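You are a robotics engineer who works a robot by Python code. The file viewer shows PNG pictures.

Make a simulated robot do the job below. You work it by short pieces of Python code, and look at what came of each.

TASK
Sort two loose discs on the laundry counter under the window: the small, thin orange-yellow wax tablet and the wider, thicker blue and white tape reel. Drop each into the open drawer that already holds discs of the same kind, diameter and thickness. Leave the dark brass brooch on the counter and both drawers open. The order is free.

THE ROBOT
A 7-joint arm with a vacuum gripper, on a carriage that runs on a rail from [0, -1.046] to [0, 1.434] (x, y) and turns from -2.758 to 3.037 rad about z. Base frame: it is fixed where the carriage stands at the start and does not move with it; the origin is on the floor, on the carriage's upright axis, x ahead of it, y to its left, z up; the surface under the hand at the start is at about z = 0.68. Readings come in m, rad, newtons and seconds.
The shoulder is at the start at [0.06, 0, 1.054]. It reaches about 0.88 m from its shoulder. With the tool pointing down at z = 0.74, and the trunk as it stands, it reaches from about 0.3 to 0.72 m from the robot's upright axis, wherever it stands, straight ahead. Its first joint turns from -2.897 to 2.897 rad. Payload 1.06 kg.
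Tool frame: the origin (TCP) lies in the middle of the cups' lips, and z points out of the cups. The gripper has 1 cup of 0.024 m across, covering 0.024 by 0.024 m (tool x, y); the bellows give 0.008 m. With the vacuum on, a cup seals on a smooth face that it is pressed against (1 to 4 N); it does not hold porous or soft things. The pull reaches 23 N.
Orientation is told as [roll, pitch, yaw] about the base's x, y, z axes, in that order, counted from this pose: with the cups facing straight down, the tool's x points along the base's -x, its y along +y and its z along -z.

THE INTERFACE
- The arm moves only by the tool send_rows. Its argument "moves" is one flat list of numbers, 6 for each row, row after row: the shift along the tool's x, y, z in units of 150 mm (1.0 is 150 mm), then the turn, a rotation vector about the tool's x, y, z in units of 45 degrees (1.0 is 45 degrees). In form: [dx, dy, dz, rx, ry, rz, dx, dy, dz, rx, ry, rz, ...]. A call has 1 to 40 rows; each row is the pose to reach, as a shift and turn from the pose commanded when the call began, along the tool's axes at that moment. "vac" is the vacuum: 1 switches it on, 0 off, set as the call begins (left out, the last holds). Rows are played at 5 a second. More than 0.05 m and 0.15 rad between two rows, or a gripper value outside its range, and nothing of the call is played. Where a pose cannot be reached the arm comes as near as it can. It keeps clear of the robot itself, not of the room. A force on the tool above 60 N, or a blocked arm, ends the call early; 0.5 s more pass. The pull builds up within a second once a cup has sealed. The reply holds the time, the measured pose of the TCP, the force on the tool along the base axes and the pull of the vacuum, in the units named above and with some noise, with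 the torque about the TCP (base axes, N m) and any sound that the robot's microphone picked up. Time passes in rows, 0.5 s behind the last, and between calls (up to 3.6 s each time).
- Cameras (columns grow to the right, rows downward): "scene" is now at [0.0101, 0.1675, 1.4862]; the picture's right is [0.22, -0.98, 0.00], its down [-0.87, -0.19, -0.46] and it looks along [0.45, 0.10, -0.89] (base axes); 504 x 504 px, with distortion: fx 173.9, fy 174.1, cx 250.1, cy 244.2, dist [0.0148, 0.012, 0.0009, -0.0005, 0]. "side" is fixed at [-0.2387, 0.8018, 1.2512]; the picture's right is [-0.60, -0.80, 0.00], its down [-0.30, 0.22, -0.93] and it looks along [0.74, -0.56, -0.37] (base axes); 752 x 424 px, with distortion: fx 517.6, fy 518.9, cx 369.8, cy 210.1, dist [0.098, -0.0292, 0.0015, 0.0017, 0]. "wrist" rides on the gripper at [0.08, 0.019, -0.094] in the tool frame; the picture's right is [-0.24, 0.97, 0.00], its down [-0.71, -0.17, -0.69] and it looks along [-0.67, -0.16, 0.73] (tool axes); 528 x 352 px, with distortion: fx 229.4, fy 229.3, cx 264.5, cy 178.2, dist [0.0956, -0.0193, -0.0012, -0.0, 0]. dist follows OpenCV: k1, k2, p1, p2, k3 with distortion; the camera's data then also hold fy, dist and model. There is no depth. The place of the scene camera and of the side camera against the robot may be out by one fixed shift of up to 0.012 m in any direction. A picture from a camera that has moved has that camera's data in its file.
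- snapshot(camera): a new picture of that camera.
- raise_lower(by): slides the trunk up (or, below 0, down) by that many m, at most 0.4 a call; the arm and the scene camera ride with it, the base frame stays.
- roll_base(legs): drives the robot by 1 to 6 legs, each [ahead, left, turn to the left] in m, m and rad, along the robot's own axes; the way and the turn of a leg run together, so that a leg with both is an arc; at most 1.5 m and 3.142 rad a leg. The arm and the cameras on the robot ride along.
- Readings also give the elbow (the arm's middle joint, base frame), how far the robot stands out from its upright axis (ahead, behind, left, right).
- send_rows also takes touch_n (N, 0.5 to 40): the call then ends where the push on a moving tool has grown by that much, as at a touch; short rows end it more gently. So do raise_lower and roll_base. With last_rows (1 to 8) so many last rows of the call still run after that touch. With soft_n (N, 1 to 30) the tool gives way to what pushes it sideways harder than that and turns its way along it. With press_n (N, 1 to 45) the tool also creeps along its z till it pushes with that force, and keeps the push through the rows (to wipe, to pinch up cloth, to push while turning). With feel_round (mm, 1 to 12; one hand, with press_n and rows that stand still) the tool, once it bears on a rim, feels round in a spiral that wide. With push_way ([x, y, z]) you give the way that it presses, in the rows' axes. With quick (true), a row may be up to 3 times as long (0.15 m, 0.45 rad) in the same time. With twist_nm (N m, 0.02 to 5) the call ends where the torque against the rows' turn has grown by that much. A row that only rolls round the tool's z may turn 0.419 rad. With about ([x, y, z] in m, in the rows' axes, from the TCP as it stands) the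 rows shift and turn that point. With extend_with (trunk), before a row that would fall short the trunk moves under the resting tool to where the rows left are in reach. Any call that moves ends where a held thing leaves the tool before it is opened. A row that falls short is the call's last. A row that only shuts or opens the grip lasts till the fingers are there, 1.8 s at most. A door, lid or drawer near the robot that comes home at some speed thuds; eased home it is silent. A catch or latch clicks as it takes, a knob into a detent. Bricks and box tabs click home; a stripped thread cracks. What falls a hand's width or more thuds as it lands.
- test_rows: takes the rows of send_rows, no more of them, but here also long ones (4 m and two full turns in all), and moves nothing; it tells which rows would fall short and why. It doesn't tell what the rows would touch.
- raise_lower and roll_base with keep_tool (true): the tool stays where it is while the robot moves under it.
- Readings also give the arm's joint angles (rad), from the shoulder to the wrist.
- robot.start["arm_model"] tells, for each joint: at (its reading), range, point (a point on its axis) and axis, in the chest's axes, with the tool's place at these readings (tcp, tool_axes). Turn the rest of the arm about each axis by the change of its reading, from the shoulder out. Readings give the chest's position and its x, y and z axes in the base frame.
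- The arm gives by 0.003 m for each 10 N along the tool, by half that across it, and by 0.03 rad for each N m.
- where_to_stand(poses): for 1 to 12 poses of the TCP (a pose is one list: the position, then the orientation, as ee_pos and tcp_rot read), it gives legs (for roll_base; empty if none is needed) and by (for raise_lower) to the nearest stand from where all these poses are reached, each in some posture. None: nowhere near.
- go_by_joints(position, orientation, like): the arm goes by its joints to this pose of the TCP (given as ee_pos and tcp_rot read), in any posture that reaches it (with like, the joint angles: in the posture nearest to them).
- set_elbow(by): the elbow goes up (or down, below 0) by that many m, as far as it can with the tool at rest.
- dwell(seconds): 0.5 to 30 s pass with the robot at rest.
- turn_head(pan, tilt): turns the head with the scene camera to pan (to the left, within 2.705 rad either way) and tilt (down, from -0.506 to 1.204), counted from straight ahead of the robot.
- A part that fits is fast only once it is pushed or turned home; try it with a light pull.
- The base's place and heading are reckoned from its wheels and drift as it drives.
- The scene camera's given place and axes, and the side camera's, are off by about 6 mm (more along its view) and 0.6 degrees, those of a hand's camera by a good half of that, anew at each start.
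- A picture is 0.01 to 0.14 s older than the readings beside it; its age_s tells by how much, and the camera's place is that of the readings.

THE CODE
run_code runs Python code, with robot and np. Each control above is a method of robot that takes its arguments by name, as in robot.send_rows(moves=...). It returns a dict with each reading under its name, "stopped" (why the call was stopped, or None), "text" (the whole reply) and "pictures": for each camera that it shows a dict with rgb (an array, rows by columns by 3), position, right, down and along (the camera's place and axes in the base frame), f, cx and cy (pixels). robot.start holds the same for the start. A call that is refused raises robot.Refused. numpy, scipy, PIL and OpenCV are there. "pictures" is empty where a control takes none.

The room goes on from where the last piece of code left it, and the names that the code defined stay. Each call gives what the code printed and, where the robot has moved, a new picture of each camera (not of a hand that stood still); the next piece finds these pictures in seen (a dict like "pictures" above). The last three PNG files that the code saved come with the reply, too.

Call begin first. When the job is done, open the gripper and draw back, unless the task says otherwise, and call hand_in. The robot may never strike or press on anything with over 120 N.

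Request:
begin()

```text
The code runs in /workdir/runs/start0.
time: 0.0
ee_pos: [0.4307, -0.1365, 1.1612]
tcp_rot: [0.0, 0.0, 0.0]
force: [0.3, 1.3, 0.4]
torque: [0.0, 0.0, 0.0]
pull: 0.1
joint angles: [0.319, 0.028, -0.031, 1.721, 0.0, 1.393, -0.351]
elbow: [0.1018, -0.0168, 1.385]
trunk travel left (down, up): [-0.461, 0.129]
robot x, y, heading: [0.0008, -0.0005, -0.002]
stands out: [0.48, 0.223, 1.644, 1.256]
chest position: [0.0001, -0.0008, 1.0545]
chest axes: [[1.0, 0.0, 0.0], [0.0, 1.0, 0.0], [0.0, 0.0, 1.0]]
head pan, tilt: [0.222, 1.093]
at 0 s; pictures: scene, wrist, side
```

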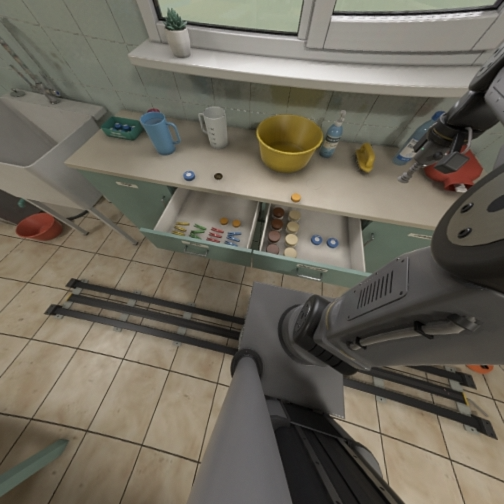

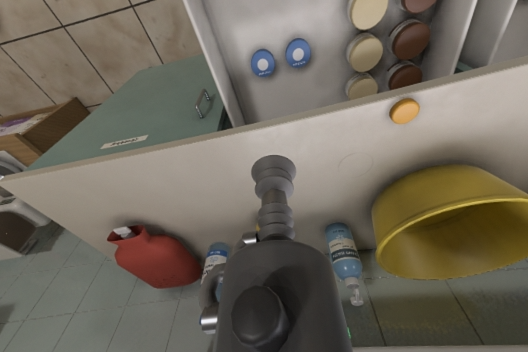

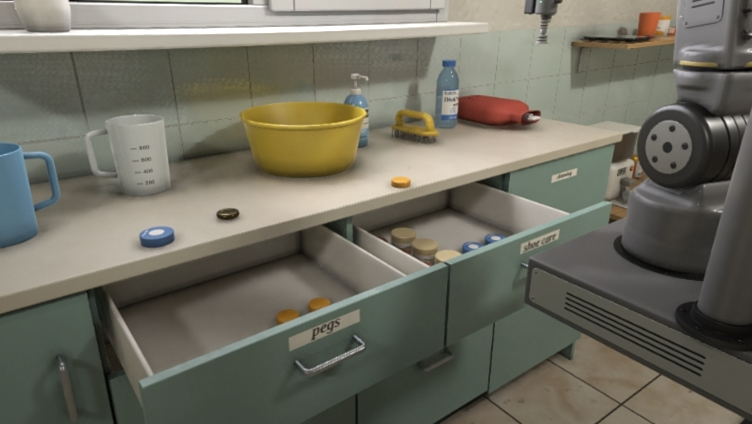

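```python
from PIL import Image
import cv2
st=robot.start
print(st.keys())
for k,v in st.items():
    if k not in('pictures','text'): print(k,v)
for c,p in st['pictures'].items():
    print(c,{k:v for k,v in p.items() if k!='rgb'})
def save(img,name,box=None,s=1):
    im=Image.fromarray(img)
    if box: im=im.crop(box)
    im=im.resize((int(im.width*s),int(im.height*s)),Image.BICUBIC); im.save(name)
save(st['pictures']['scene']['rgb'],'a.png',(120,90,400,300),4)
save(st['pictures']['side']['rgb'],'b.png',(80,100,620,400),2.5)
save(st['pictures']['wrist']['rgb'],'c.png',None,2)
```

```text
dict_keys(['stopped', 'text', 'time', 'ee_pos', 'tcp_rot', 'force', 'torque', 'pull', 'joint angles', 'elbow', 'trunk travel left (down, up)', 'robot x, y, heading', 'stands out', 'chest position', 'chest axes', 'head pan, tilt', 'pictures', 'arm_model'])
stopped None
time 0.0
ee_pos [0.4307, -0.1365, 1.1612]
tcp_rot [0.0, 0.0, 0.0]
force [0.3, 1.3, 0.4]
torque [0.0, 0.0, 0.0]
pull 0.1
joint angles [0.319, 0.028, -0.031, 1.721, 0.0, 1.393, -0.351]
elbow [0.1018, -0.0168, 1.385]
trunk travel left (down, up) [-0.461, 0.129]
robot x, y, heading [0.0008, -0.0005, -0.002]
stands out [0.48, 0.223, 1.644, 1.256]
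chest position [0.0001, -0.0008, 1.0545]
chest axes [[1.0, 0.0, 0.0], [0.0, 1.0, 0.0], [0.0, 0.0, 1.0]]
head pan, tilt [0.222, 1.093]
arm_model {'at': [0.3187, 0.02793, -0.03176, 1.72089, 0.00087, 1.39277, -0.35064], 'range': [[-2.86234, 2.86234], [-1.46608, 2.05949], [-2.56563, 2.56563], [0.03491, 2.56563], [-2.86234, 2.86234], [-2.00713, 2.00713], [-3.00197, 3.00197]], 'point': [[0.06, 0.0, -0.1637], [0.06, 0.0, 0.0], [0.0626, -0.0009, 0.0994], [0.1035, -0.0156, 0.3302], [0.2125, -0.0554, 0.3469], [0.431, -0.1353, 0.305], [0.431, -0.1353, 0.235]], 'axis': [[0.0, 0.0, -1.0], [0.3134, 0.9496, 0.0], [0.0266, -0.0088, 0.9996], [0.3433, 0.9392, -0.0009], [0.9243, -0.338, -0.1771], [0.3434, 0.9392, 0.0], [-0.0001, 0.0, -1.0]], 'slides': [False, False, False, False, False, False, False], 'tcp': [0.431, -0.1353, 0.107], 'tool_axes': [[-1.0, 0.0, 0.0001], [0.0, 1.0, 0.0], [-0.0001, 0.0, -1.0]]}
scene {'position': array([0.0101, 0.1675, 1.4862]), 'right': array([ 0.2191, -0.9757,  0.    ]), 'down': array([-0.8665, -0.1946, -0.4596]), 'along': array([ 0.4484,  0.1007, -0.8881]), 'f': 173.9, 'cx': 250.1, 'cy': 244.2, 'fy': 174.1, 'dist': array([ 0.0148,  0.012 ,  0.0009, -0.0005,  0.    ]), 'model': 'radial', 'age_s': 0.079}
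wrist {'position': array([ 0.3518, -0.1163,  1.2547]), 'right': array([0.2343, 0.9722, 0.0014]), 'down': array([ 0.7072, -0.1713,  0.6859]), 'along': array([ 0.6671, -0.1597, -0.7277]), 'f': 229.4, 'cx': 264.5, 'cy': 178.2, 'fy': 229.3, 'dist': array([ 0.0956, -0.0193, -0.0012, -0.    ,  0.    ]), 'model': 'radial', 'age_s': 0.076}
side {'position': array([-0.2387,  0.8018,  1.2512]), 'right': array([-0.5999, -0.8   ,  0.    ]), 'down': array([-0.2973,  0.223 , -0.9284]), 'along': array([ 0.7427, -0.557 , -0.3717]), 'f': 517.6, 'cx': 369.8, 'cy': 210.1, 'fy': 518.9, 'dist': array([ 0.098 , -0.0292,  0.0015,  0.0017,  0.    ]), 'model': 'radial', 'age_s': 0.099}
at 0 s; pictures: a.png, b.png, c.png
```

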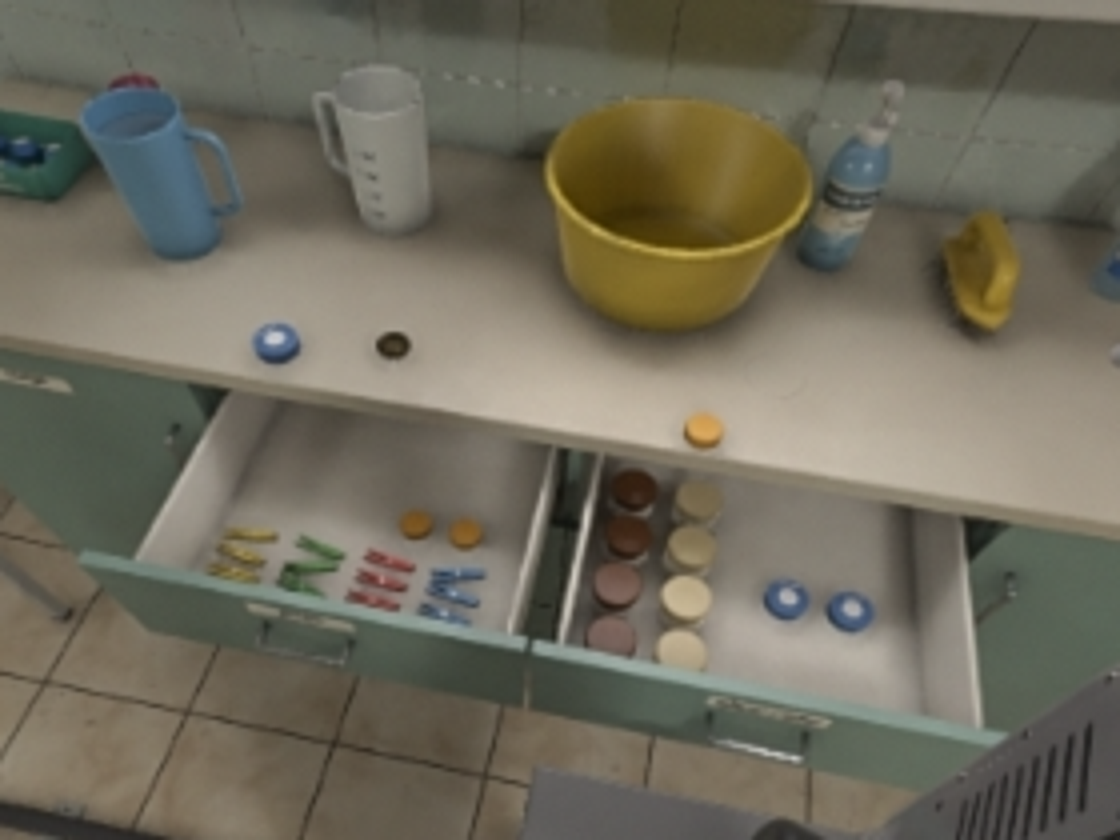

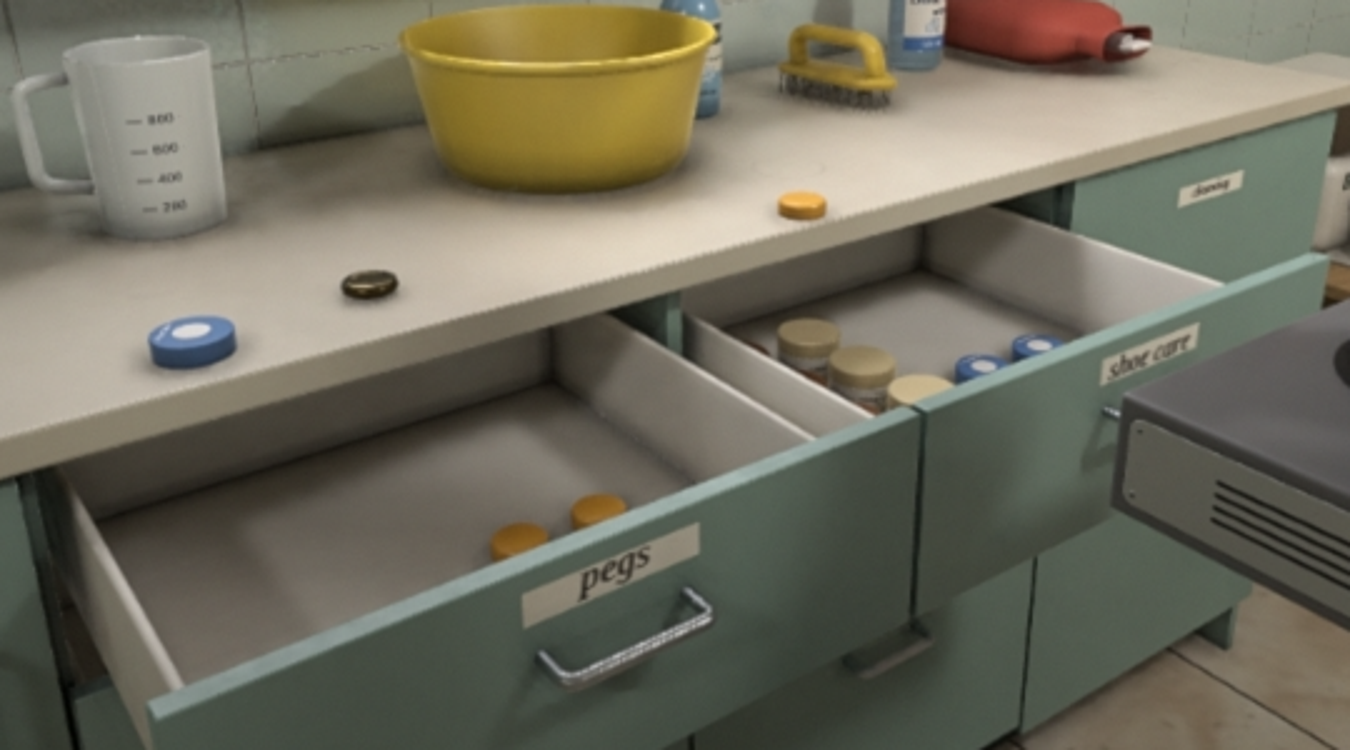

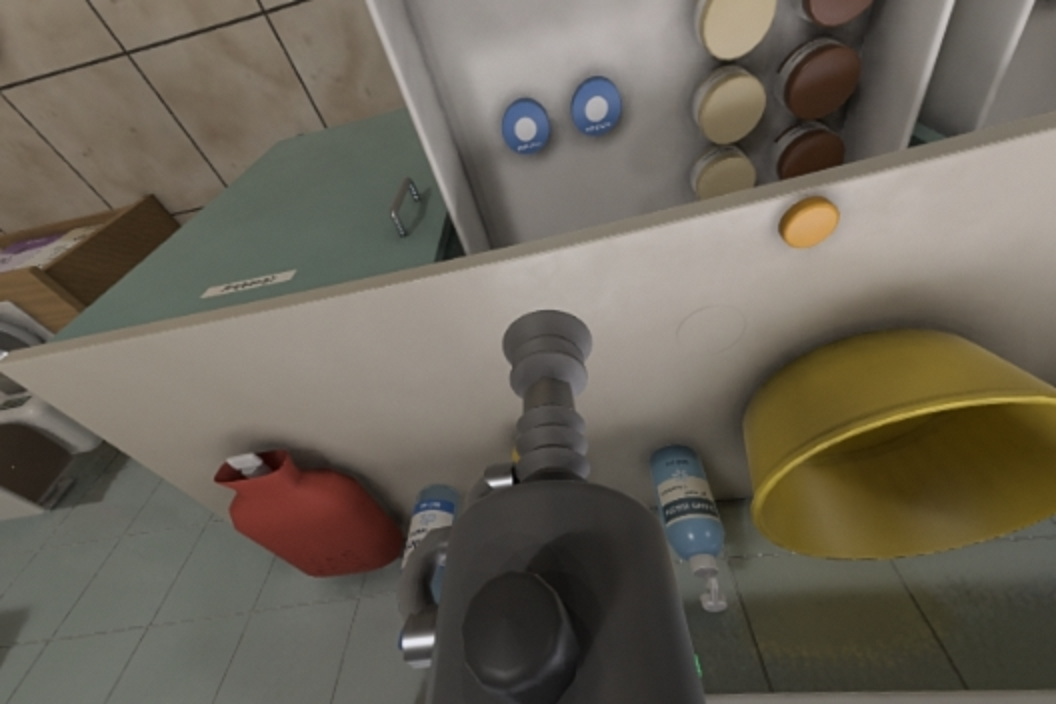

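```python
def ray(p,uv):
    K=np.array([[p['f'],0,p['cx']],[0,p['fy'],p['cy']],[0,0,1]])
    x,y=cv2.undistortPoints(np.array([[uv]],float),K,np.array(p['dist']))[0,0]
    d=x*np.array(p['right'])+y*np.array(p['down'])+np.array(p['along'])
    return np.array(p['position']),d/np.linalg.norm(d)
def tri(obs):
    A=np.zeros((3,3));b=np.zeros(3);R=[ray(p,uv) for p,uv in obs]
    for o,d in R:
        M=np.eye(3)-np.outer(d,d);A+=M;b+=M@o
    X=np.linalg.solve(A,b)
    return X.round(4),[round(float(np.linalg.norm(np.cross(X-o,d))),4) for o,d in R]
def onz(p,uv,z):
    o,d=ray(p,uv);return o+d*(z-o[2])/d[2]
def proj(p,X):
    v=np.array(X)-p['position'];c=np.array([v@p['right'],v@p['down'],v@p['along']])
    K=np.array([[p['f'],0,p['cx']],[0,p['fy'],p['cy']],[0,0,1]])
    return cv2.projectPoints(c[None],np.zeros(3),np.zeros(3),K,np.array(p['dist']))[0][0,0]
P=st['pictures'];sc,sd,wr=P['scene'],P['side'],P['wrist']
A=lambda x,y:(120+x/4-.5,90+y/4-.5)
B=lambda x,y:(80+x/2.5-.5,100+y/2.5-.5)
C=lambda x,y:(x/2-.5,y/2-.5)
print('tablet',tri([(sc,A(704,427)),(sd,B(802,200)),(wr,C(811,223))]))
print('reel',tri([(sc,A(275,339)),(sd,B(191,330))]))
print('brooch',tri([(sc,A(394,344)),(sd,B(370,280))]))
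print('dr reel1',tri([(sc,A(787,597)),(sd,B(982,363)),(wr,C(597,108))]))
print('dr reel2',tri([(sc,A(851,608)),(sd,B(1038,343)),(wr,C(526,129))]))
print('dr tab1',tri([(sc,A(416,522)),(sd,B(519,536))]))
print('dr tab2',tri([(sc,A(465,531)),(sd,B(598,505))]))
print('front L corner',tri([(sc,A(82,556)),(sd,B(152,710))]))
print('front mid',tri([(sc,A(530,643)),(sd,B(915,408))]))
```

```text
tablet (array([0.6058, 0.0814, 0.8764]), [0.0059, 0.005, 0.0073])
reel (array([0.6136, 0.608 , 0.8937]), [0.0002, 0.0002])
brooch (array([0.6475, 0.4712, 0.8849]), [0.0003, 0.0003])
dr reel1 (array([ 0.5165, -0.0756,  0.7038]), [0.0078, 0.0052, 0.0059])
dr reel2 (array([ 0.5172, -0.1552,  0.7041]), [0.0072, 0.0039, 0.0051])
dr tab1 (array([0.5139, 0.4283, 0.7125]), [0.0013, 0.0013])
dr tab2 (array([0.5138, 0.3598, 0.7133]), [0.0013, 0.0013])
front L corner (array([0.3035, 0.7189, 0.8475]), [0.0003, 0.0003])
front mid (array([0.3116, 0.2275, 0.8406]), [0.0011, 0.0011])
at 0 s; pictures: none, as the robot has not moved
```

```python
from scipy.spatial.transform import Rotation as Rot
R0=np.diag([-1.,1,-1])
last=st
def Rof(rpy): return Rot.from_euler('xyz',rpy).as_matrix()@R0
cmd={'p':np.array(st['ee_pos']),'R':Rof(st['tcp_rot'])}
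def show(r):
    print({k:r.get(k) for k in ('stopped','time','ee_pos','tcp_rot','force','torque','pull','joint angles','elbow','robot x, y, heading','chest position')})
def sync(r):
    cmd['p']=np.array(r['ee_pos']);cmd['R']=Rof(r['tcp_rot'])
def rows_to(p,rpy=(0,0,0),step=0.03,astep=0.1,hold=0):
    R=cmd['R'];d=R.T@(np.array(p)-cmd['p'])
    rv=Rot.from_matrix(R.T@Rof(rpy)).as_rotvec()
    n=max(1,int(np.ceil(max(np.linalg.norm(d)/step,np.linalg.norm(rv)/astep))))
    rows=[]
    for i in list(range(1,n+1))+[n]*hold:
        rows+=list(d*i/n/0.15)+list(rv*i/n/(np.pi/4))
    return [float(x) for x in rows]
def go(p,rpy=(0,0,0),step=0.03,hold=0,**kw):
    global last
    r=robot.send_rows(moves=rows_to(p,rpy,step,hold=hold),**kw);last=r
    if r['stopped'] or np.linalg.norm(np.array(r['ee_pos'])-p)>0.006:
        print(r['text']);sync(r)
    else:
        cmd['p']=np.array(p,float);cmd['R']=Rof(rpy);show(r)
    return r
print('sill',tri([(sc,(128,58)),(sd,(0,53))]))
print(robot.test_rows(moves=rows_to([0.58,0.08,1.0]))['text'])
r=go([0.58,0.08,1.0])
```

```text
sill (array([0.7473, 0.7527, 1.1982]), [0.0287, 0.0287])
every row is in reach
{'stopped': None, 'time': 2.7, 'ee_pos': [0.579, 0.081, 1.003], 'tcp_rot': [0.0, 0.002, 0.0], 'force': [-0.2, 0.2, 0.4], 'torque': [0.04, 0.0, 0.01], 'pull': 0.0, 'joint angles': [-0.054, 0.531, 0.138, 1.51, -0.079, 1.108, 0.208], 'elbow': [0.2584, 0.0188, 1.3209], 'robot x, y, heading': [0.0008, -0.0005, -0.002], 'chest position': [-0.0001, -0.001, 1.0545]}
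at 3 s; pictures: scene, wrist, side
```

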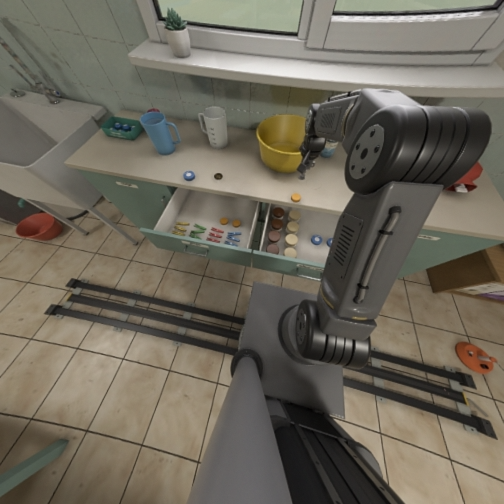

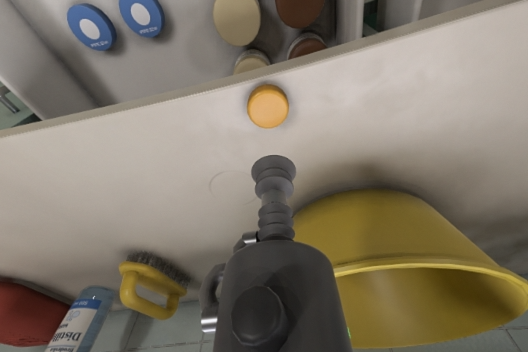

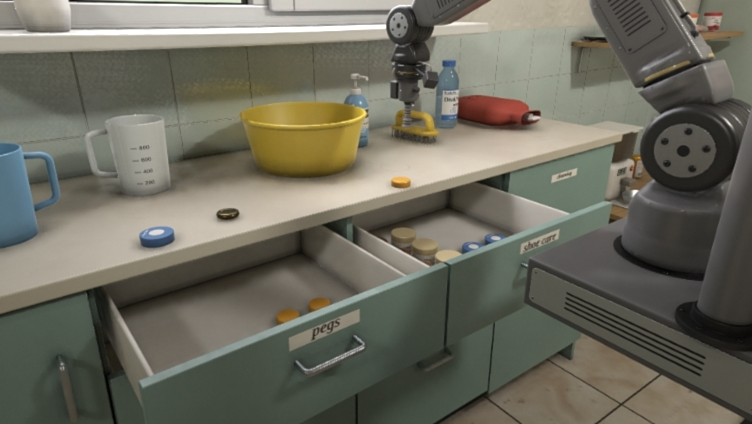

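```python
w1=seen['wrist']
save(w1['rgb'],'a.png',(200,50,340,230),6)
r=go([0.60,0.08,0.93],hold=2)
w2=robot.snapshot(camera='wrist')['pictures']['wrist']
save(w2['rgb'],'b.png',(200,50,340,230),6)
print(w1['position'],w2['position'])
```

```text
{'stopped': None, 'time': 3.9, 'ee_pos': [0.6005, 0.0789, 0.9291], 'tcp_rot': [0.0, 0.0, 0.0], 'force': [-0.3, 0.1, 0.9], 'torque': [0.02, -0.04, 0.01], 'pull': 0.1, 'joint angles': [-0.059, 0.681, 0.124, 1.482, -0.094, 0.986, 0.208], 'elbow': [0.2967, 0.0182, 1.2872], 'robot x, y, heading': [0.0008, -0.0005, -0.002], 'chest position': [0.0001, -0.0008, 1.0545]}
[0.5    0.0994 1.0948] [0.5212 0.0974 1.024 ]
at 4 s; pictures: scene, wrist, side, a.png, b.png
```

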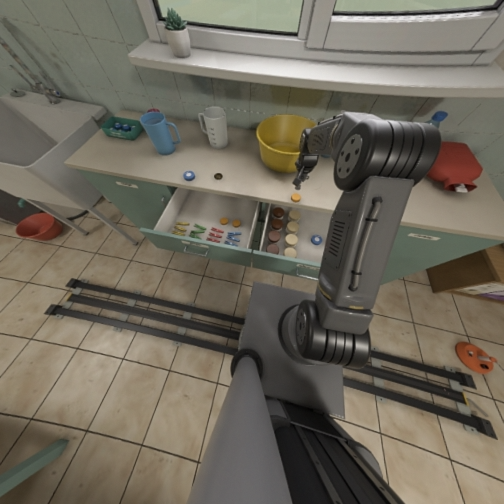

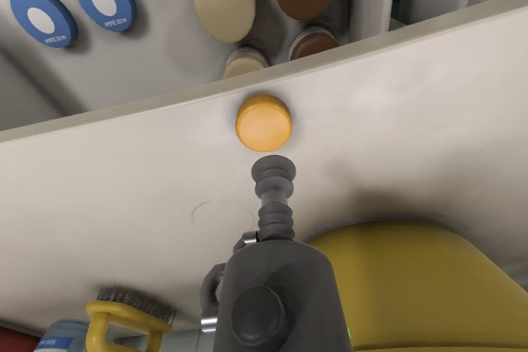

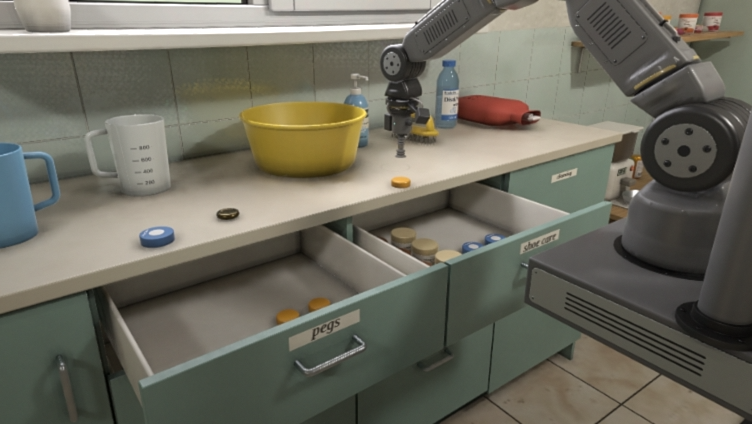

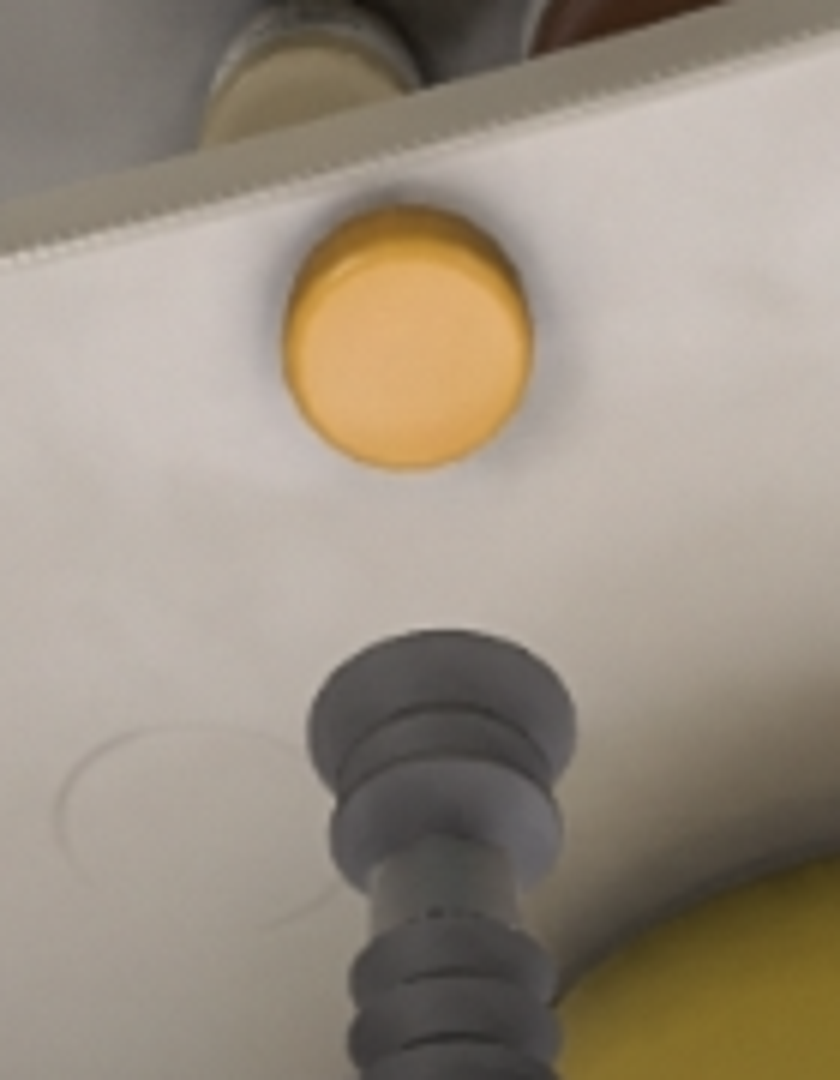

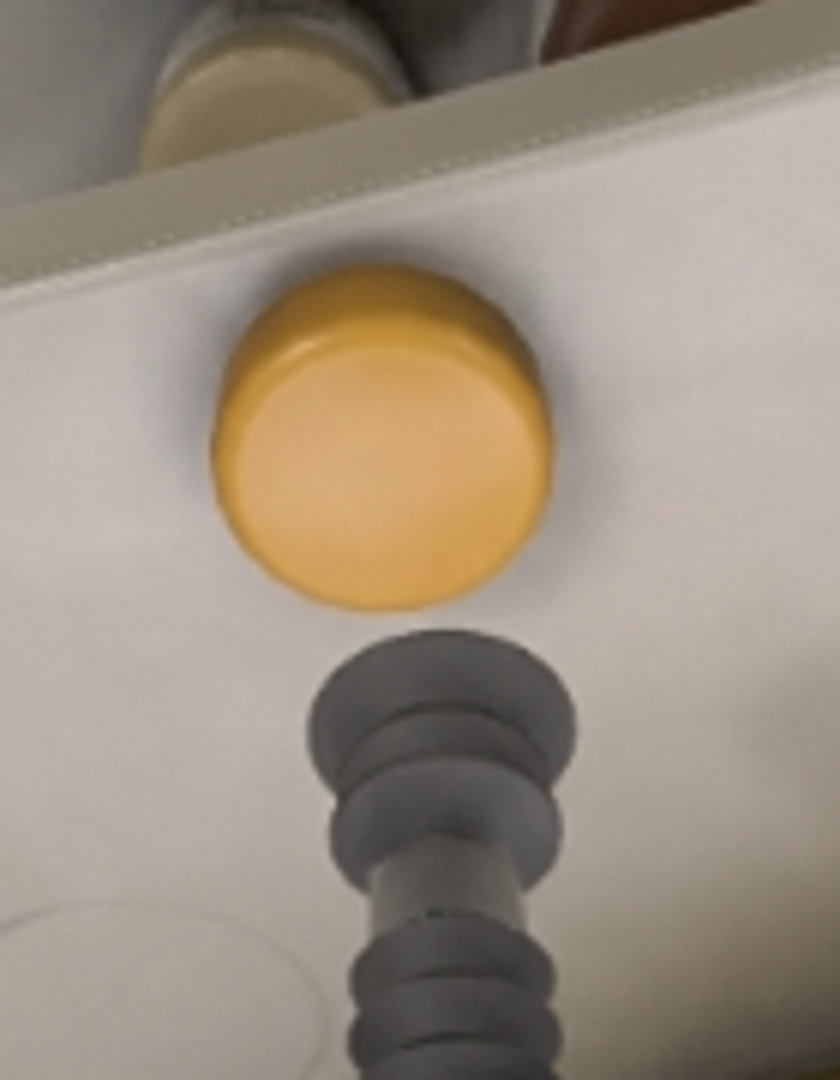

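```python
D=lambda x,y:(200+x/6-.5,50+y/6-.5)
print('tcp proj',proj(w2,last['ee_pos']),'cup seen',D(442,728))
ang=np.linspace(0,2*np.pi,60)
ring=np.array([proj(w2,np.array(last['ee_pos'])+0.012*np.array([np.cos(a),np.sin(a),0])) for a in ang])
print(ring.min(0),ring.max(0),'seen',D(307,630),D(577,0))
print(tri([(wr,C(811,224)),(w1,D(409,358)),(w2,D(385,477))]))
for z in (0.87,0.875,0.88,0.885,0.89):
    print(z,onz(w1,D(409,358),z).round(4),onz(w2,D(385,477),z).round(4), np.linalg.norm(onz(w2,D(212,465),z)-onz(w2,D(554,465),z)))
s2=seen['side'];print(proj(s2,last['ee_pos']));save(s2['rgb'],'a.png',(360,120,440,200),10)
```

```text
tcp proj [265.81597691 167.95891094] cup seen (273.1666666666667, 170.83333333333331)
[243.73933602 150.00671668] [287.93459333 183.66039884] seen (250.66666666666666, 154.5) (295.6666666666667, 49.5)
(array([0.6078, 0.076 , 0.8727]), [0.0029, 0.0012, 0.0019])
0.87 [0.6104 0.076  0.87  ] [0.6114 0.0748 0.87  ] 0.04315489521895338
0.875 [0.6079 0.0765 0.875 ] [0.6085 0.0755 0.875 ] 0.041753762257299036
0.88 [0.6055 0.077  0.88  ] [0.6056 0.0763 0.88  ] 0.04035262929564473
0.885 [0.603  0.0775 0.885 ] [0.6027 0.077  0.885 ] 0.038951496333990386
0.89 [0.6006 0.0781 0.89  ] [0.5997 0.0777 0.89  ] 0.03755036337233605
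[403.68735976 159.47075678]
at 4 s; pictures: a.png
```

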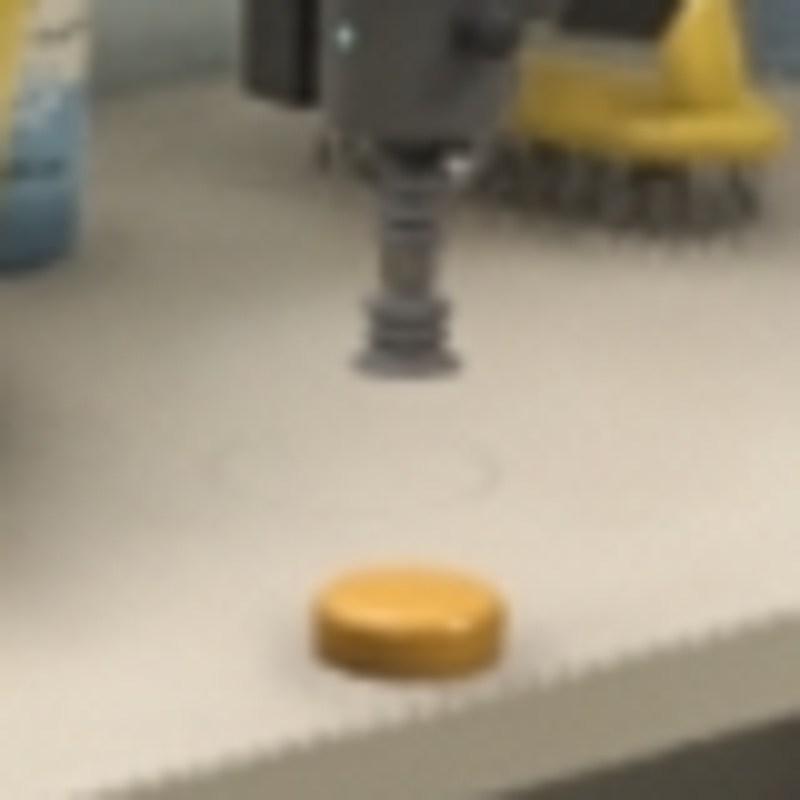

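```python
def fix(p):
    q=dict(p);q['position']=np.array(p['position'])-0.0039*np.array(p['right'])-0.0023*np.array(p['down']);return q
s2c=dict(s2)
o,d=ray(s2,(360+40.7-.5,120+36.6-.5));v=np.array(last['ee_pos'])-o;off=v-d*(v@d);print('side off',off)
s2c['position']=s2['position']+off
print(tri([(fix(w2),D(385,477)),(fix(w1),D(409,358)),(s2c,(360+40.8-.5,120+59.9-.5))]))
r=go([0.605,0.073,0.892],hold=2)
w3=robot.snapshot(camera='wrist')['pictures']['wrist'];s3=robot.snapshot(camera='side')['pictures']['side']
save(w3['rgb'],'a.png',(200,80,340,230),6);save(s3['rgb'],'b.png',(360,120,440,200),10)
```

```text
side off [-0.0065488  -0.00467563 -0.0069182 ]
(array([0.6061, 0.0724, 0.8724]), [0.0006, 0.0006, 0.0002])
{'stopped': None, 'time': 5.0, 'ee_pos': [0.6051, 0.0738, 0.8925], 'tcp_rot': [0.0, 0.0, 0.0], 'force': [0.0, 0.0, -0.9], 'torque': [-0.01, -0.03, 0.01], 'pull': 0.0, 'joint angles': [-0.054, 0.749, 0.115, 1.478, -0.099, 0.92, 0.199], 'elbow': [0.3122, 0.0223, 1.2722], 'robot x, y, heading': [0.0008, -0.0005, -0.002], 'chest position': [0.0002, -0.0008, 1.0545]}
at 5 s; pictures: scene, wrist, side, a.png, b.png
```

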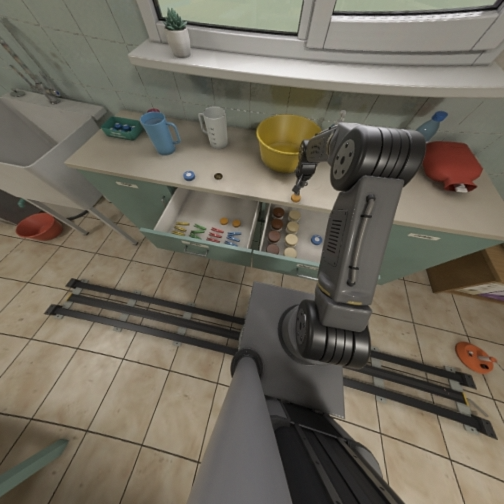

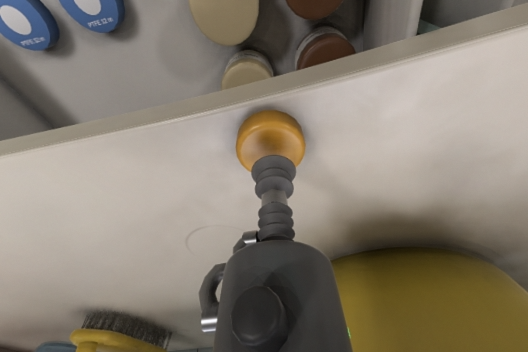

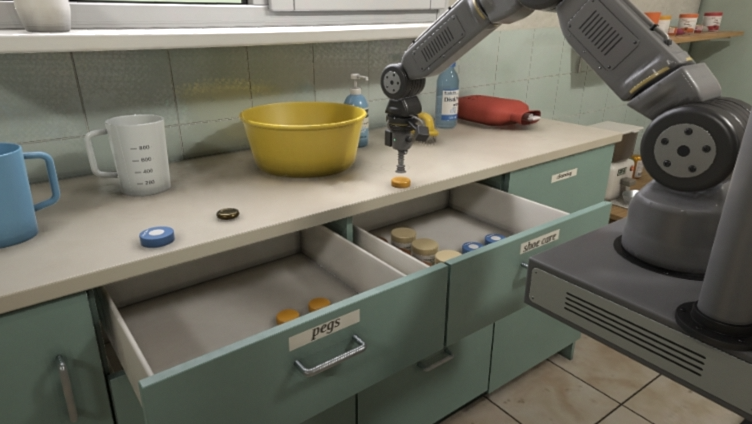

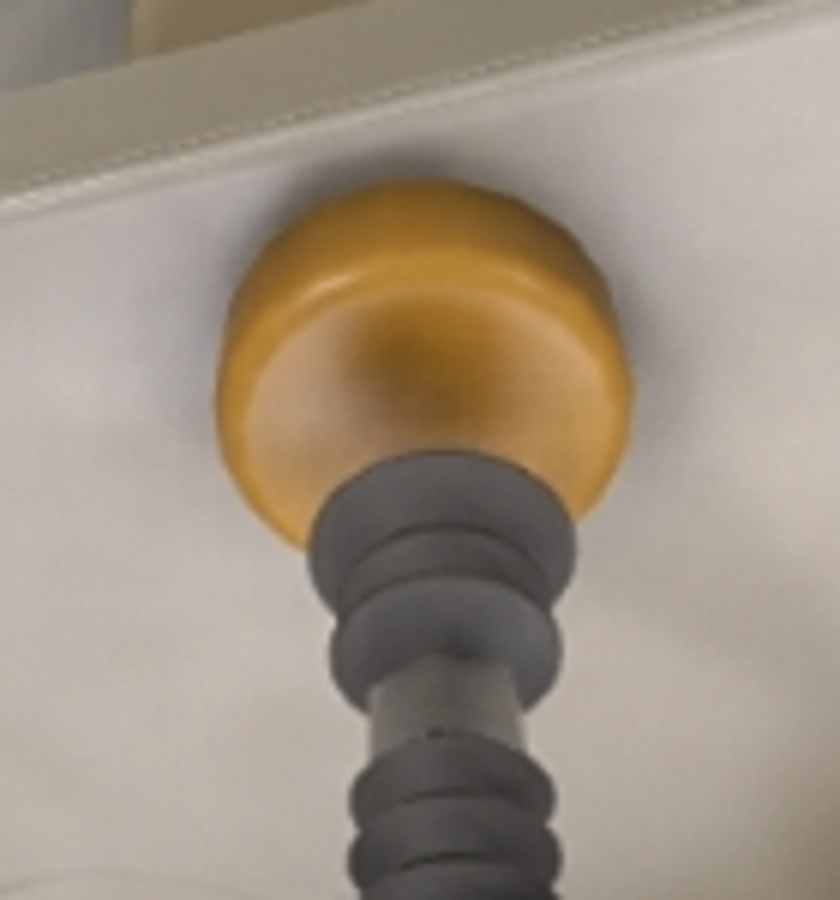

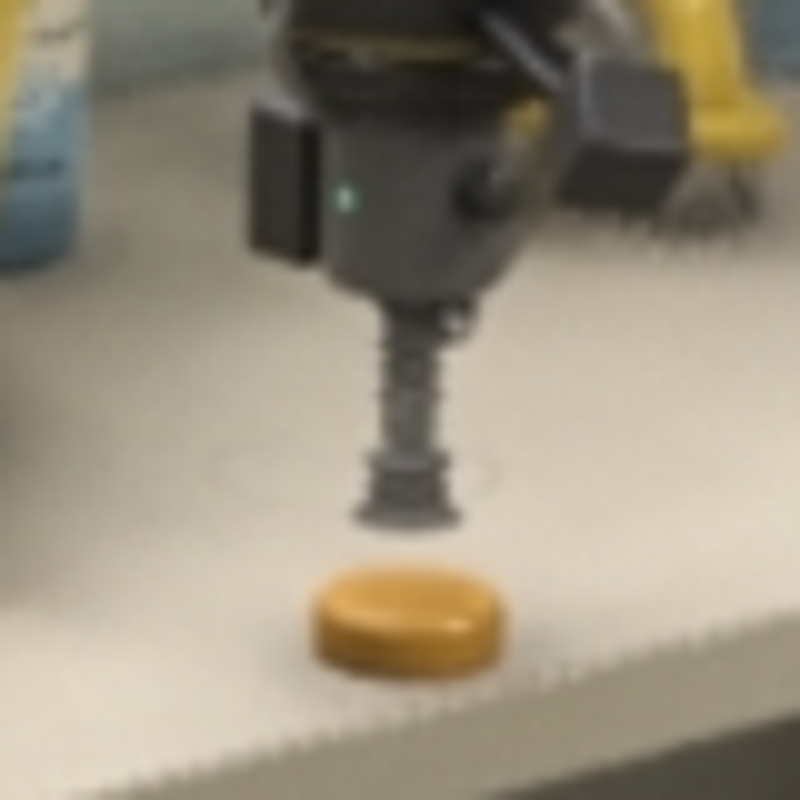

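```python
r=go([0.6055,0.072,0.864],step=0.002,touch_n=3,vac=1)
r=robot.dwell(seconds=1.0);show(r)
```

```text
time: 7.8
ee_pos: [0.6048, 0.0734, 0.8744]
tcp_rot: [0.0, 0.0, 0.0]
force: [-0.5, 0.0, -0.2]
torque: [-0.03, 0.02, -0.02]
pull: 22.5
joint angles: [-0.058, 0.782, 0.112, 1.482, -0.101, 0.885, 0.201]
elbow: [0.3188, 0.019, 1.2648]
joints allow a turn about the tool's z of: [3.491, -3.665]
trunk travel left (down, up): [-0.461, 0.129]
robot x, y, heading: [0.0008, -0.0005, -0.002]
stands out: [0.657, 0.223, 1.644, 1.256]
chest position: [0.0001, -0.0008, 1.0544]
chest axes: [[1.0, 0.0, 0.0], [0.0, 1.0, 0.0], [0.0, 0.0, 1.0]]
head pan, tilt: [0.222, 1.093]
stopped in row 12: the force on the tool changed by as much as was asked; the commanded pose now lies on the row's line, as far along as the tool got
{'stopped': None, 'time': 8.8, 'ee_pos': [0.6049, 0.0734, 0.8744], 'tcp_rot': [0.0, 0.0, 0.0], 'force': [0.2, -0.2, 1.1], 'torque': [0.02, -0.01, -0.01], 'pull': 23.1, 'joint angles': [-0.058, 0.782, 0.112, 1.482, -0.101, 0.885, 0.201], 'elbow': [0.3188, 0.019, 1.2648], 'robot x, y, heading': [0.0008, -0.0005, -0.002], 'chest position': [0.0001, -0.0008, 1.0545]}
at 9 s; pictures: scene, wrist, side
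```

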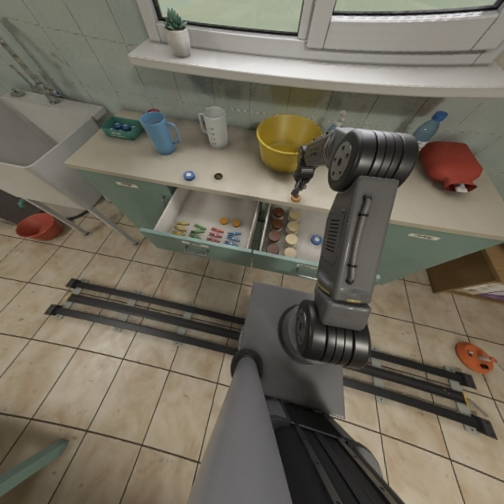

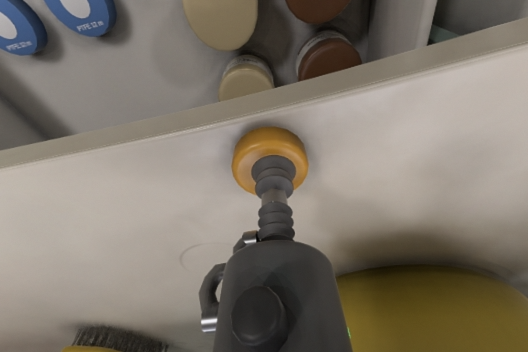

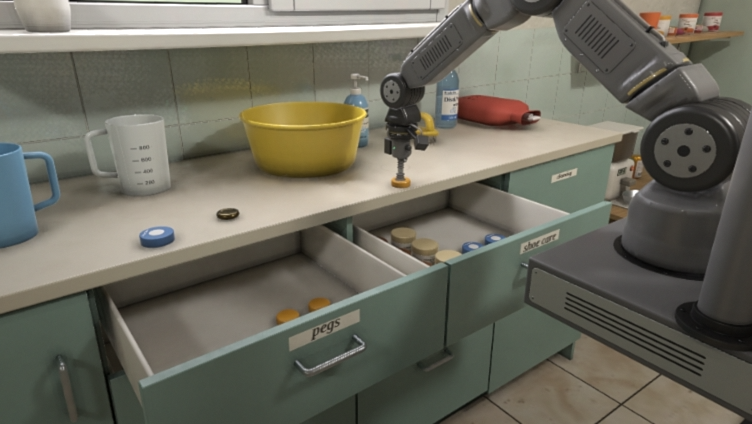

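```python
r=go([0.60,0.073,0.95],step=0.012)
r=go([0.47,0.12,0.96],step=0.02)
r=go([0.45,0.45,0.95],step=0.025,hold=2)
w4=robot.snapshot(camera='wrist')['pictures']['wrist'];save(w4['rgb'],'a.png',None,2.5)
```

```text
{'stopped': None, 'time': 10.6, 'ee_pos': [0.6022, 0.0737, 0.9507], 'tcp_rot': [0.0, 0.0, 0.0], 'force': [-0.2, -0.3, 0.4], 'torque': [0.03, -0.01, 0.05], 'pull': 22.4, 'joint angles': [-0.052, 0.651, 0.12, 1.466, -0.086, 1.028, 0.194], 'elbow': [0.2905, 0.0161, 1.2951], 'robot x, y, heading': [0.0008, -0.0005, -0.002], 'chest position': [0.0001, -0.0008, 1.0544]}
{'stopped': None, 'time': 12.5, 'ee_pos': [0.4702, 0.1197, 0.9581], 'tcp_rot': [0.0, 0.0, 0.0], 'force': [0.3, 0.6, -0.5], 'torque': [0.01, 0.03, -0.01], 'pull': 23.1, 'joint angles': [-0.148, 0.328, 0.155, 1.958, -0.066, 0.86, 0.34], 'elbow': [0.2014, 0.026, 1.3549], 'robot x, y, heading': [0.0008, -0.0005, -0.002], 'chest position': [0.0003, -0.0009, 1.0544]}
{'stopped': None, 'time': 15.7, 'ee_pos': [0.4498, 0.4491, 0.9496], 'tcp_rot': [0.0, 0.0, 0.0], 'force': [0.5, -0.2, -0.7], 'torque': [0.01, -0.04, -0.01], 'pull': 23.0, 'joint angles': [-0.733, 0.81, 0.211, 1.199, -0.166, 1.15, 0.949], 'elbow': [0.2484, 0.1801, 1.2576], 'robot x, y, heading': [0.0008, -0.0005, -0.002], 'chest position': [0.0001, -0.0009, 1.0545]}
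at 16 s; pictures: scene, wrist, side, a.png
```

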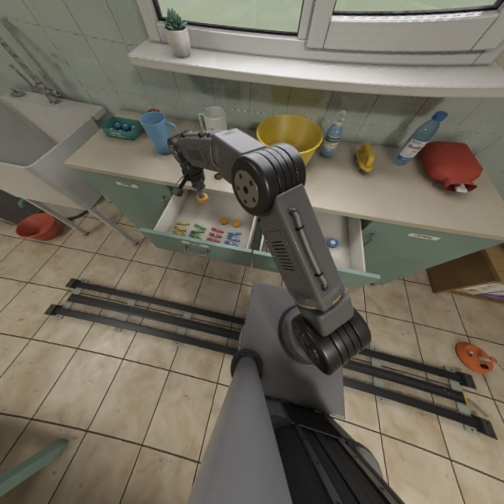

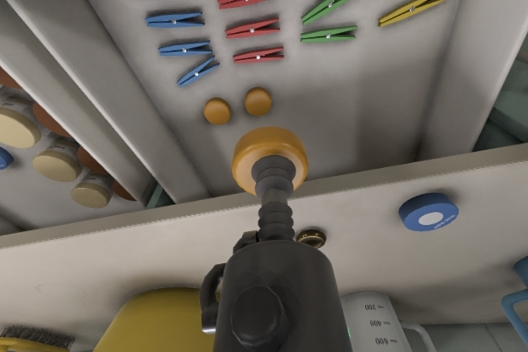

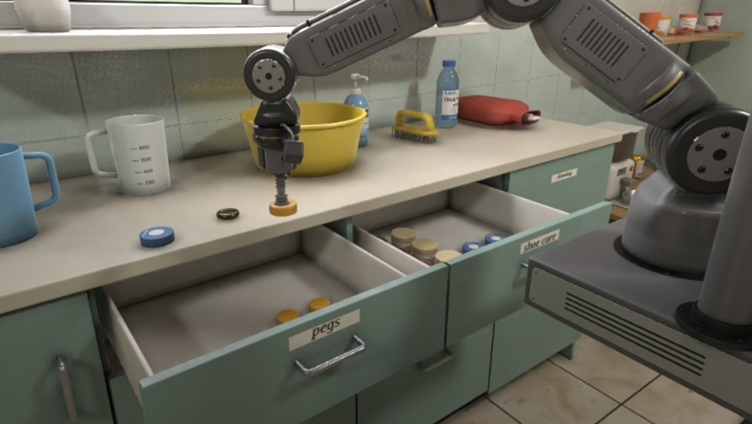

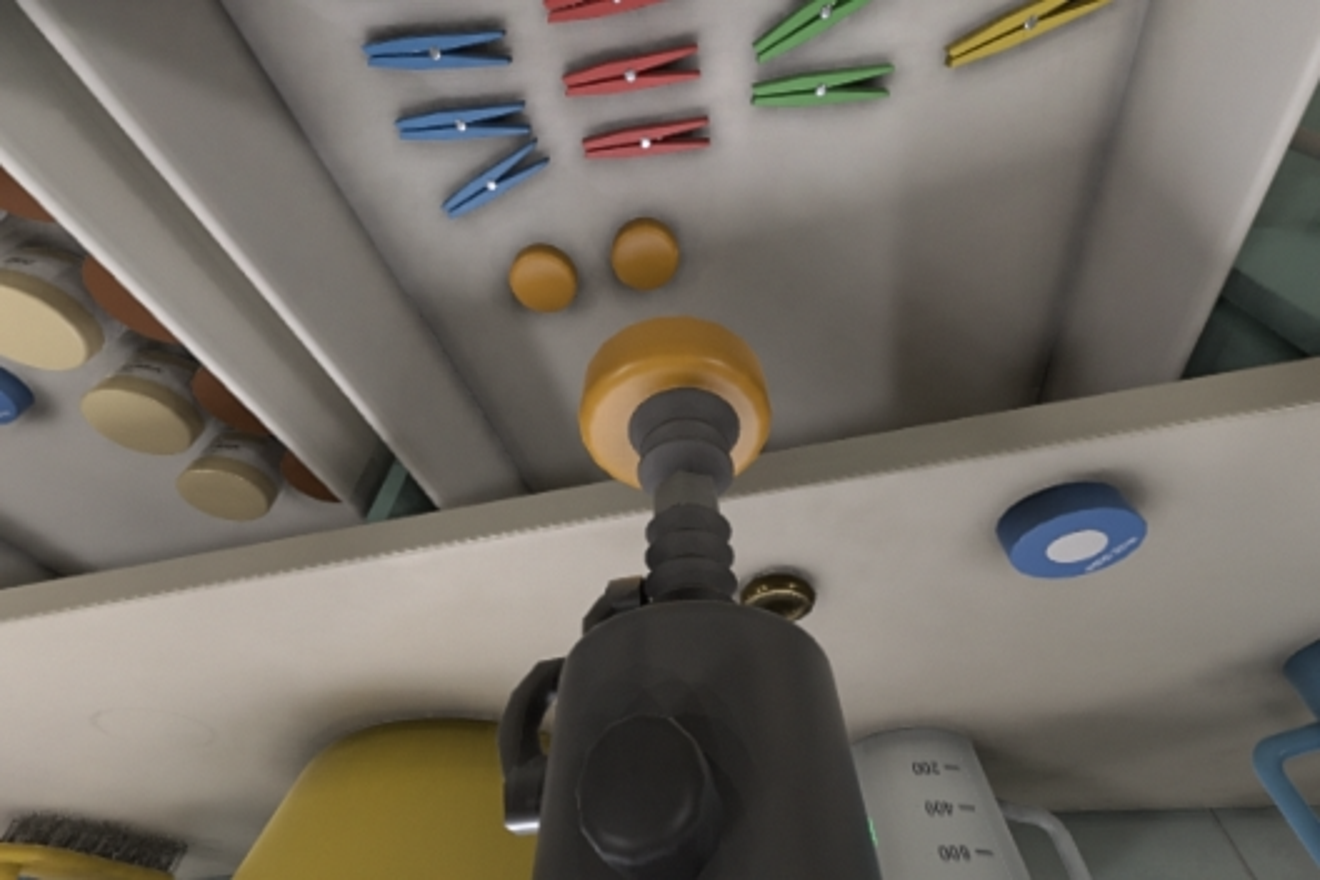

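```python
E=lambda x,y:(x/2.5-.5,y/2.5-.5)
f4=fix(w4)
print('tab1',tri([(f4,E(645,257)),(s2c,B(519,536))]))
print('tab2',tri([(f4,E(543,280)),(s2c,B(598,505))]))
print('reel',tri([(f4,E(1077,546)),(s2c,B(191,330))]))
z=0.695
print('diam',np.linalg.norm(onz(f4,E(611,255),z)-onz(f4,E(680,255),z)),np.linalg.norm(onz(f4,E(509,278),z)-onz(f4,E(578,278),z)))
for n,uv in dict(g1=(753,100),g2=(890,95),r1=(585,157),r2=(709,146),y1=(950,66),b=(450,216),wallL=(1090,200),wallR=(400,285)).items(): print(n,onz(f4,E(*uv),0.685).round(3))
for uv in [(0,620),(500,535),(1000,450),(1300,405)]: print('edge',onz(f4,E(*uv),0.862).round(3))
for t in ([0.49,0.49,0.70],[0.48,0.50,0.70]):
    print(robot.test_rows(moves=rows_to(t))['text'])
print(robot.where_to_stand(poses=[[0.49,0.49,0.70,0,0,0],[0.61,0.6,0.88,0,0,0]]))
for uv in [(253,284),(340,297)]: print(uv,onz(sc,uv,0.8))
print('plat',tri([(sc,(253,284)),(sd,(530,258))]))
print('handle',tri([(sc,A(347,660)),(sd,B(712,615))]))
```

```text
tab1 (array([0.5249, 0.4155, 0.6942]), [0.0004, 0.0004])
tab2 (array([0.5235, 0.3472, 0.6962]), [0.0004, 0.0004])
reel (array([0.629 , 0.5975, 0.8753]), [0.0021, 0.0021])
diam 0.0432014274581811 0.044188376916585316
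g1 [0.46  0.492 0.685]
g2 [0.476 0.562 0.685]
r1 [0.465 0.396 0.685]
r2 [0.476 0.465 0.685]
y1 [0.471 0.59  0.685]
b [0.478 0.305 0.685]
wallL [0.561 0.675 0.685]
wallR [0.512 0.251 0.685]
edge [0.575 0.048 0.862]
edge [0.573 0.332 0.862]
edge [0.568 0.562 0.862]
edge [0.569 0.662 0.862]
every row is in reach
every row is in reach
{'stopped': None, 'text': 'legs: [[-0.0002, 0.5253, 0.0]]\nby: 0.0', 'legs': [[-0.0002, 0.5253, 0.0]], 'by': 0.0, 'pictures': {}}
(253, 284) [0.18579172 0.19514042 0.8       ]
(340, 297) [ 0.21079863 -0.13938744  0.8       ]
plat (array([0.1672, 0.1943, 0.8966]), [0.0066, 0.0066])
handle (array([0.2744, 0.4258, 0.7824]), [0.0013, 0.0013])
at 16 s; pictures: scene, wrist, side
```

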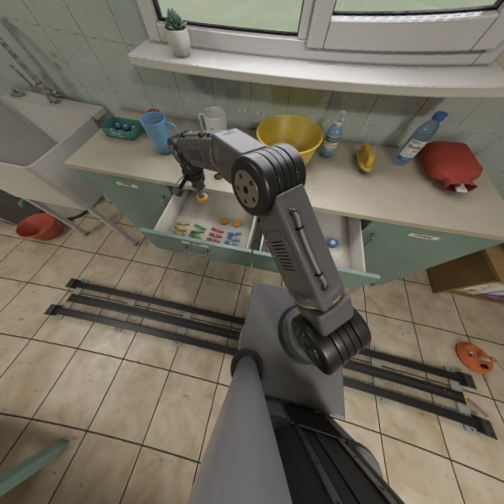

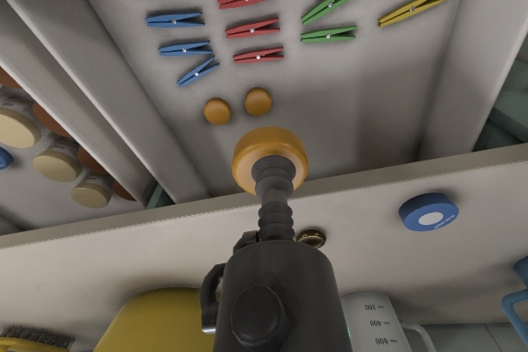

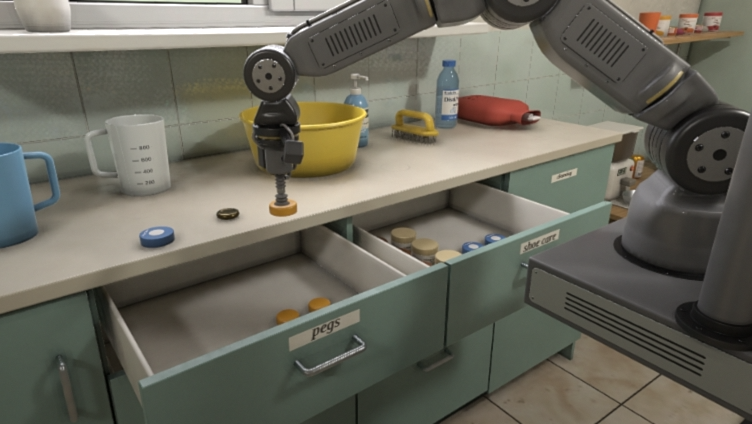

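```python
rp=(0,-0.2,0)
r=go([0.505,0.49,0.92],rp,step=0.02,hold=1);print(r['stands out'])
r=go([0.51,0.49,0.80],rp,step=0.005,touch_n=5);print(r['stands out'])
```

```text
{'stopped': None, 'time': 17.0, 'ee_pos': [0.5061, 0.4889, 0.9191], 'tcp_rot': [0.0, -0.201, -0.002], 'force': [0.1, -0.1, 0.3], 'torque': [-0.02, 0.0, 0.03], 'pull': 23.3, 'joint angles': [-0.824, 0.998, 0.117, 0.942, -0.286, 1.091, 1.0], 'elbow': [0.2619, 0.2199, 1.2029], 'robot x, y, heading': [0.0008, -0.0005, -0.002], 'chest position': [0.0001, -0.0009, 1.0545]}
[0.535, 0.223, 1.644, 1.256]
{'stopped': None, 'time': 22.4, 'ee_pos': [0.5115, 0.4891, 0.7985], 'tcp_rot': [0.0, -0.2, -0.002], 'force': [0.1, -0.2, -0.1], 'torque': [-0.02, 0.01, 0.03], 'pull': 22.6, 'joint angles': [-0.831, 1.203, 0.091, 0.906, -0.297, 0.923, 1.026], 'elbow': [0.275, 0.2411, 1.1375], 'robot x, y, heading': [0.0008, -0.0005, -0.002], 'chest position': [0.0001, -0.0008, 1.0545]}
[0.541, 0.223, 1.644, 1.256]
at 22 s; pictures: scene, wrist, side
```

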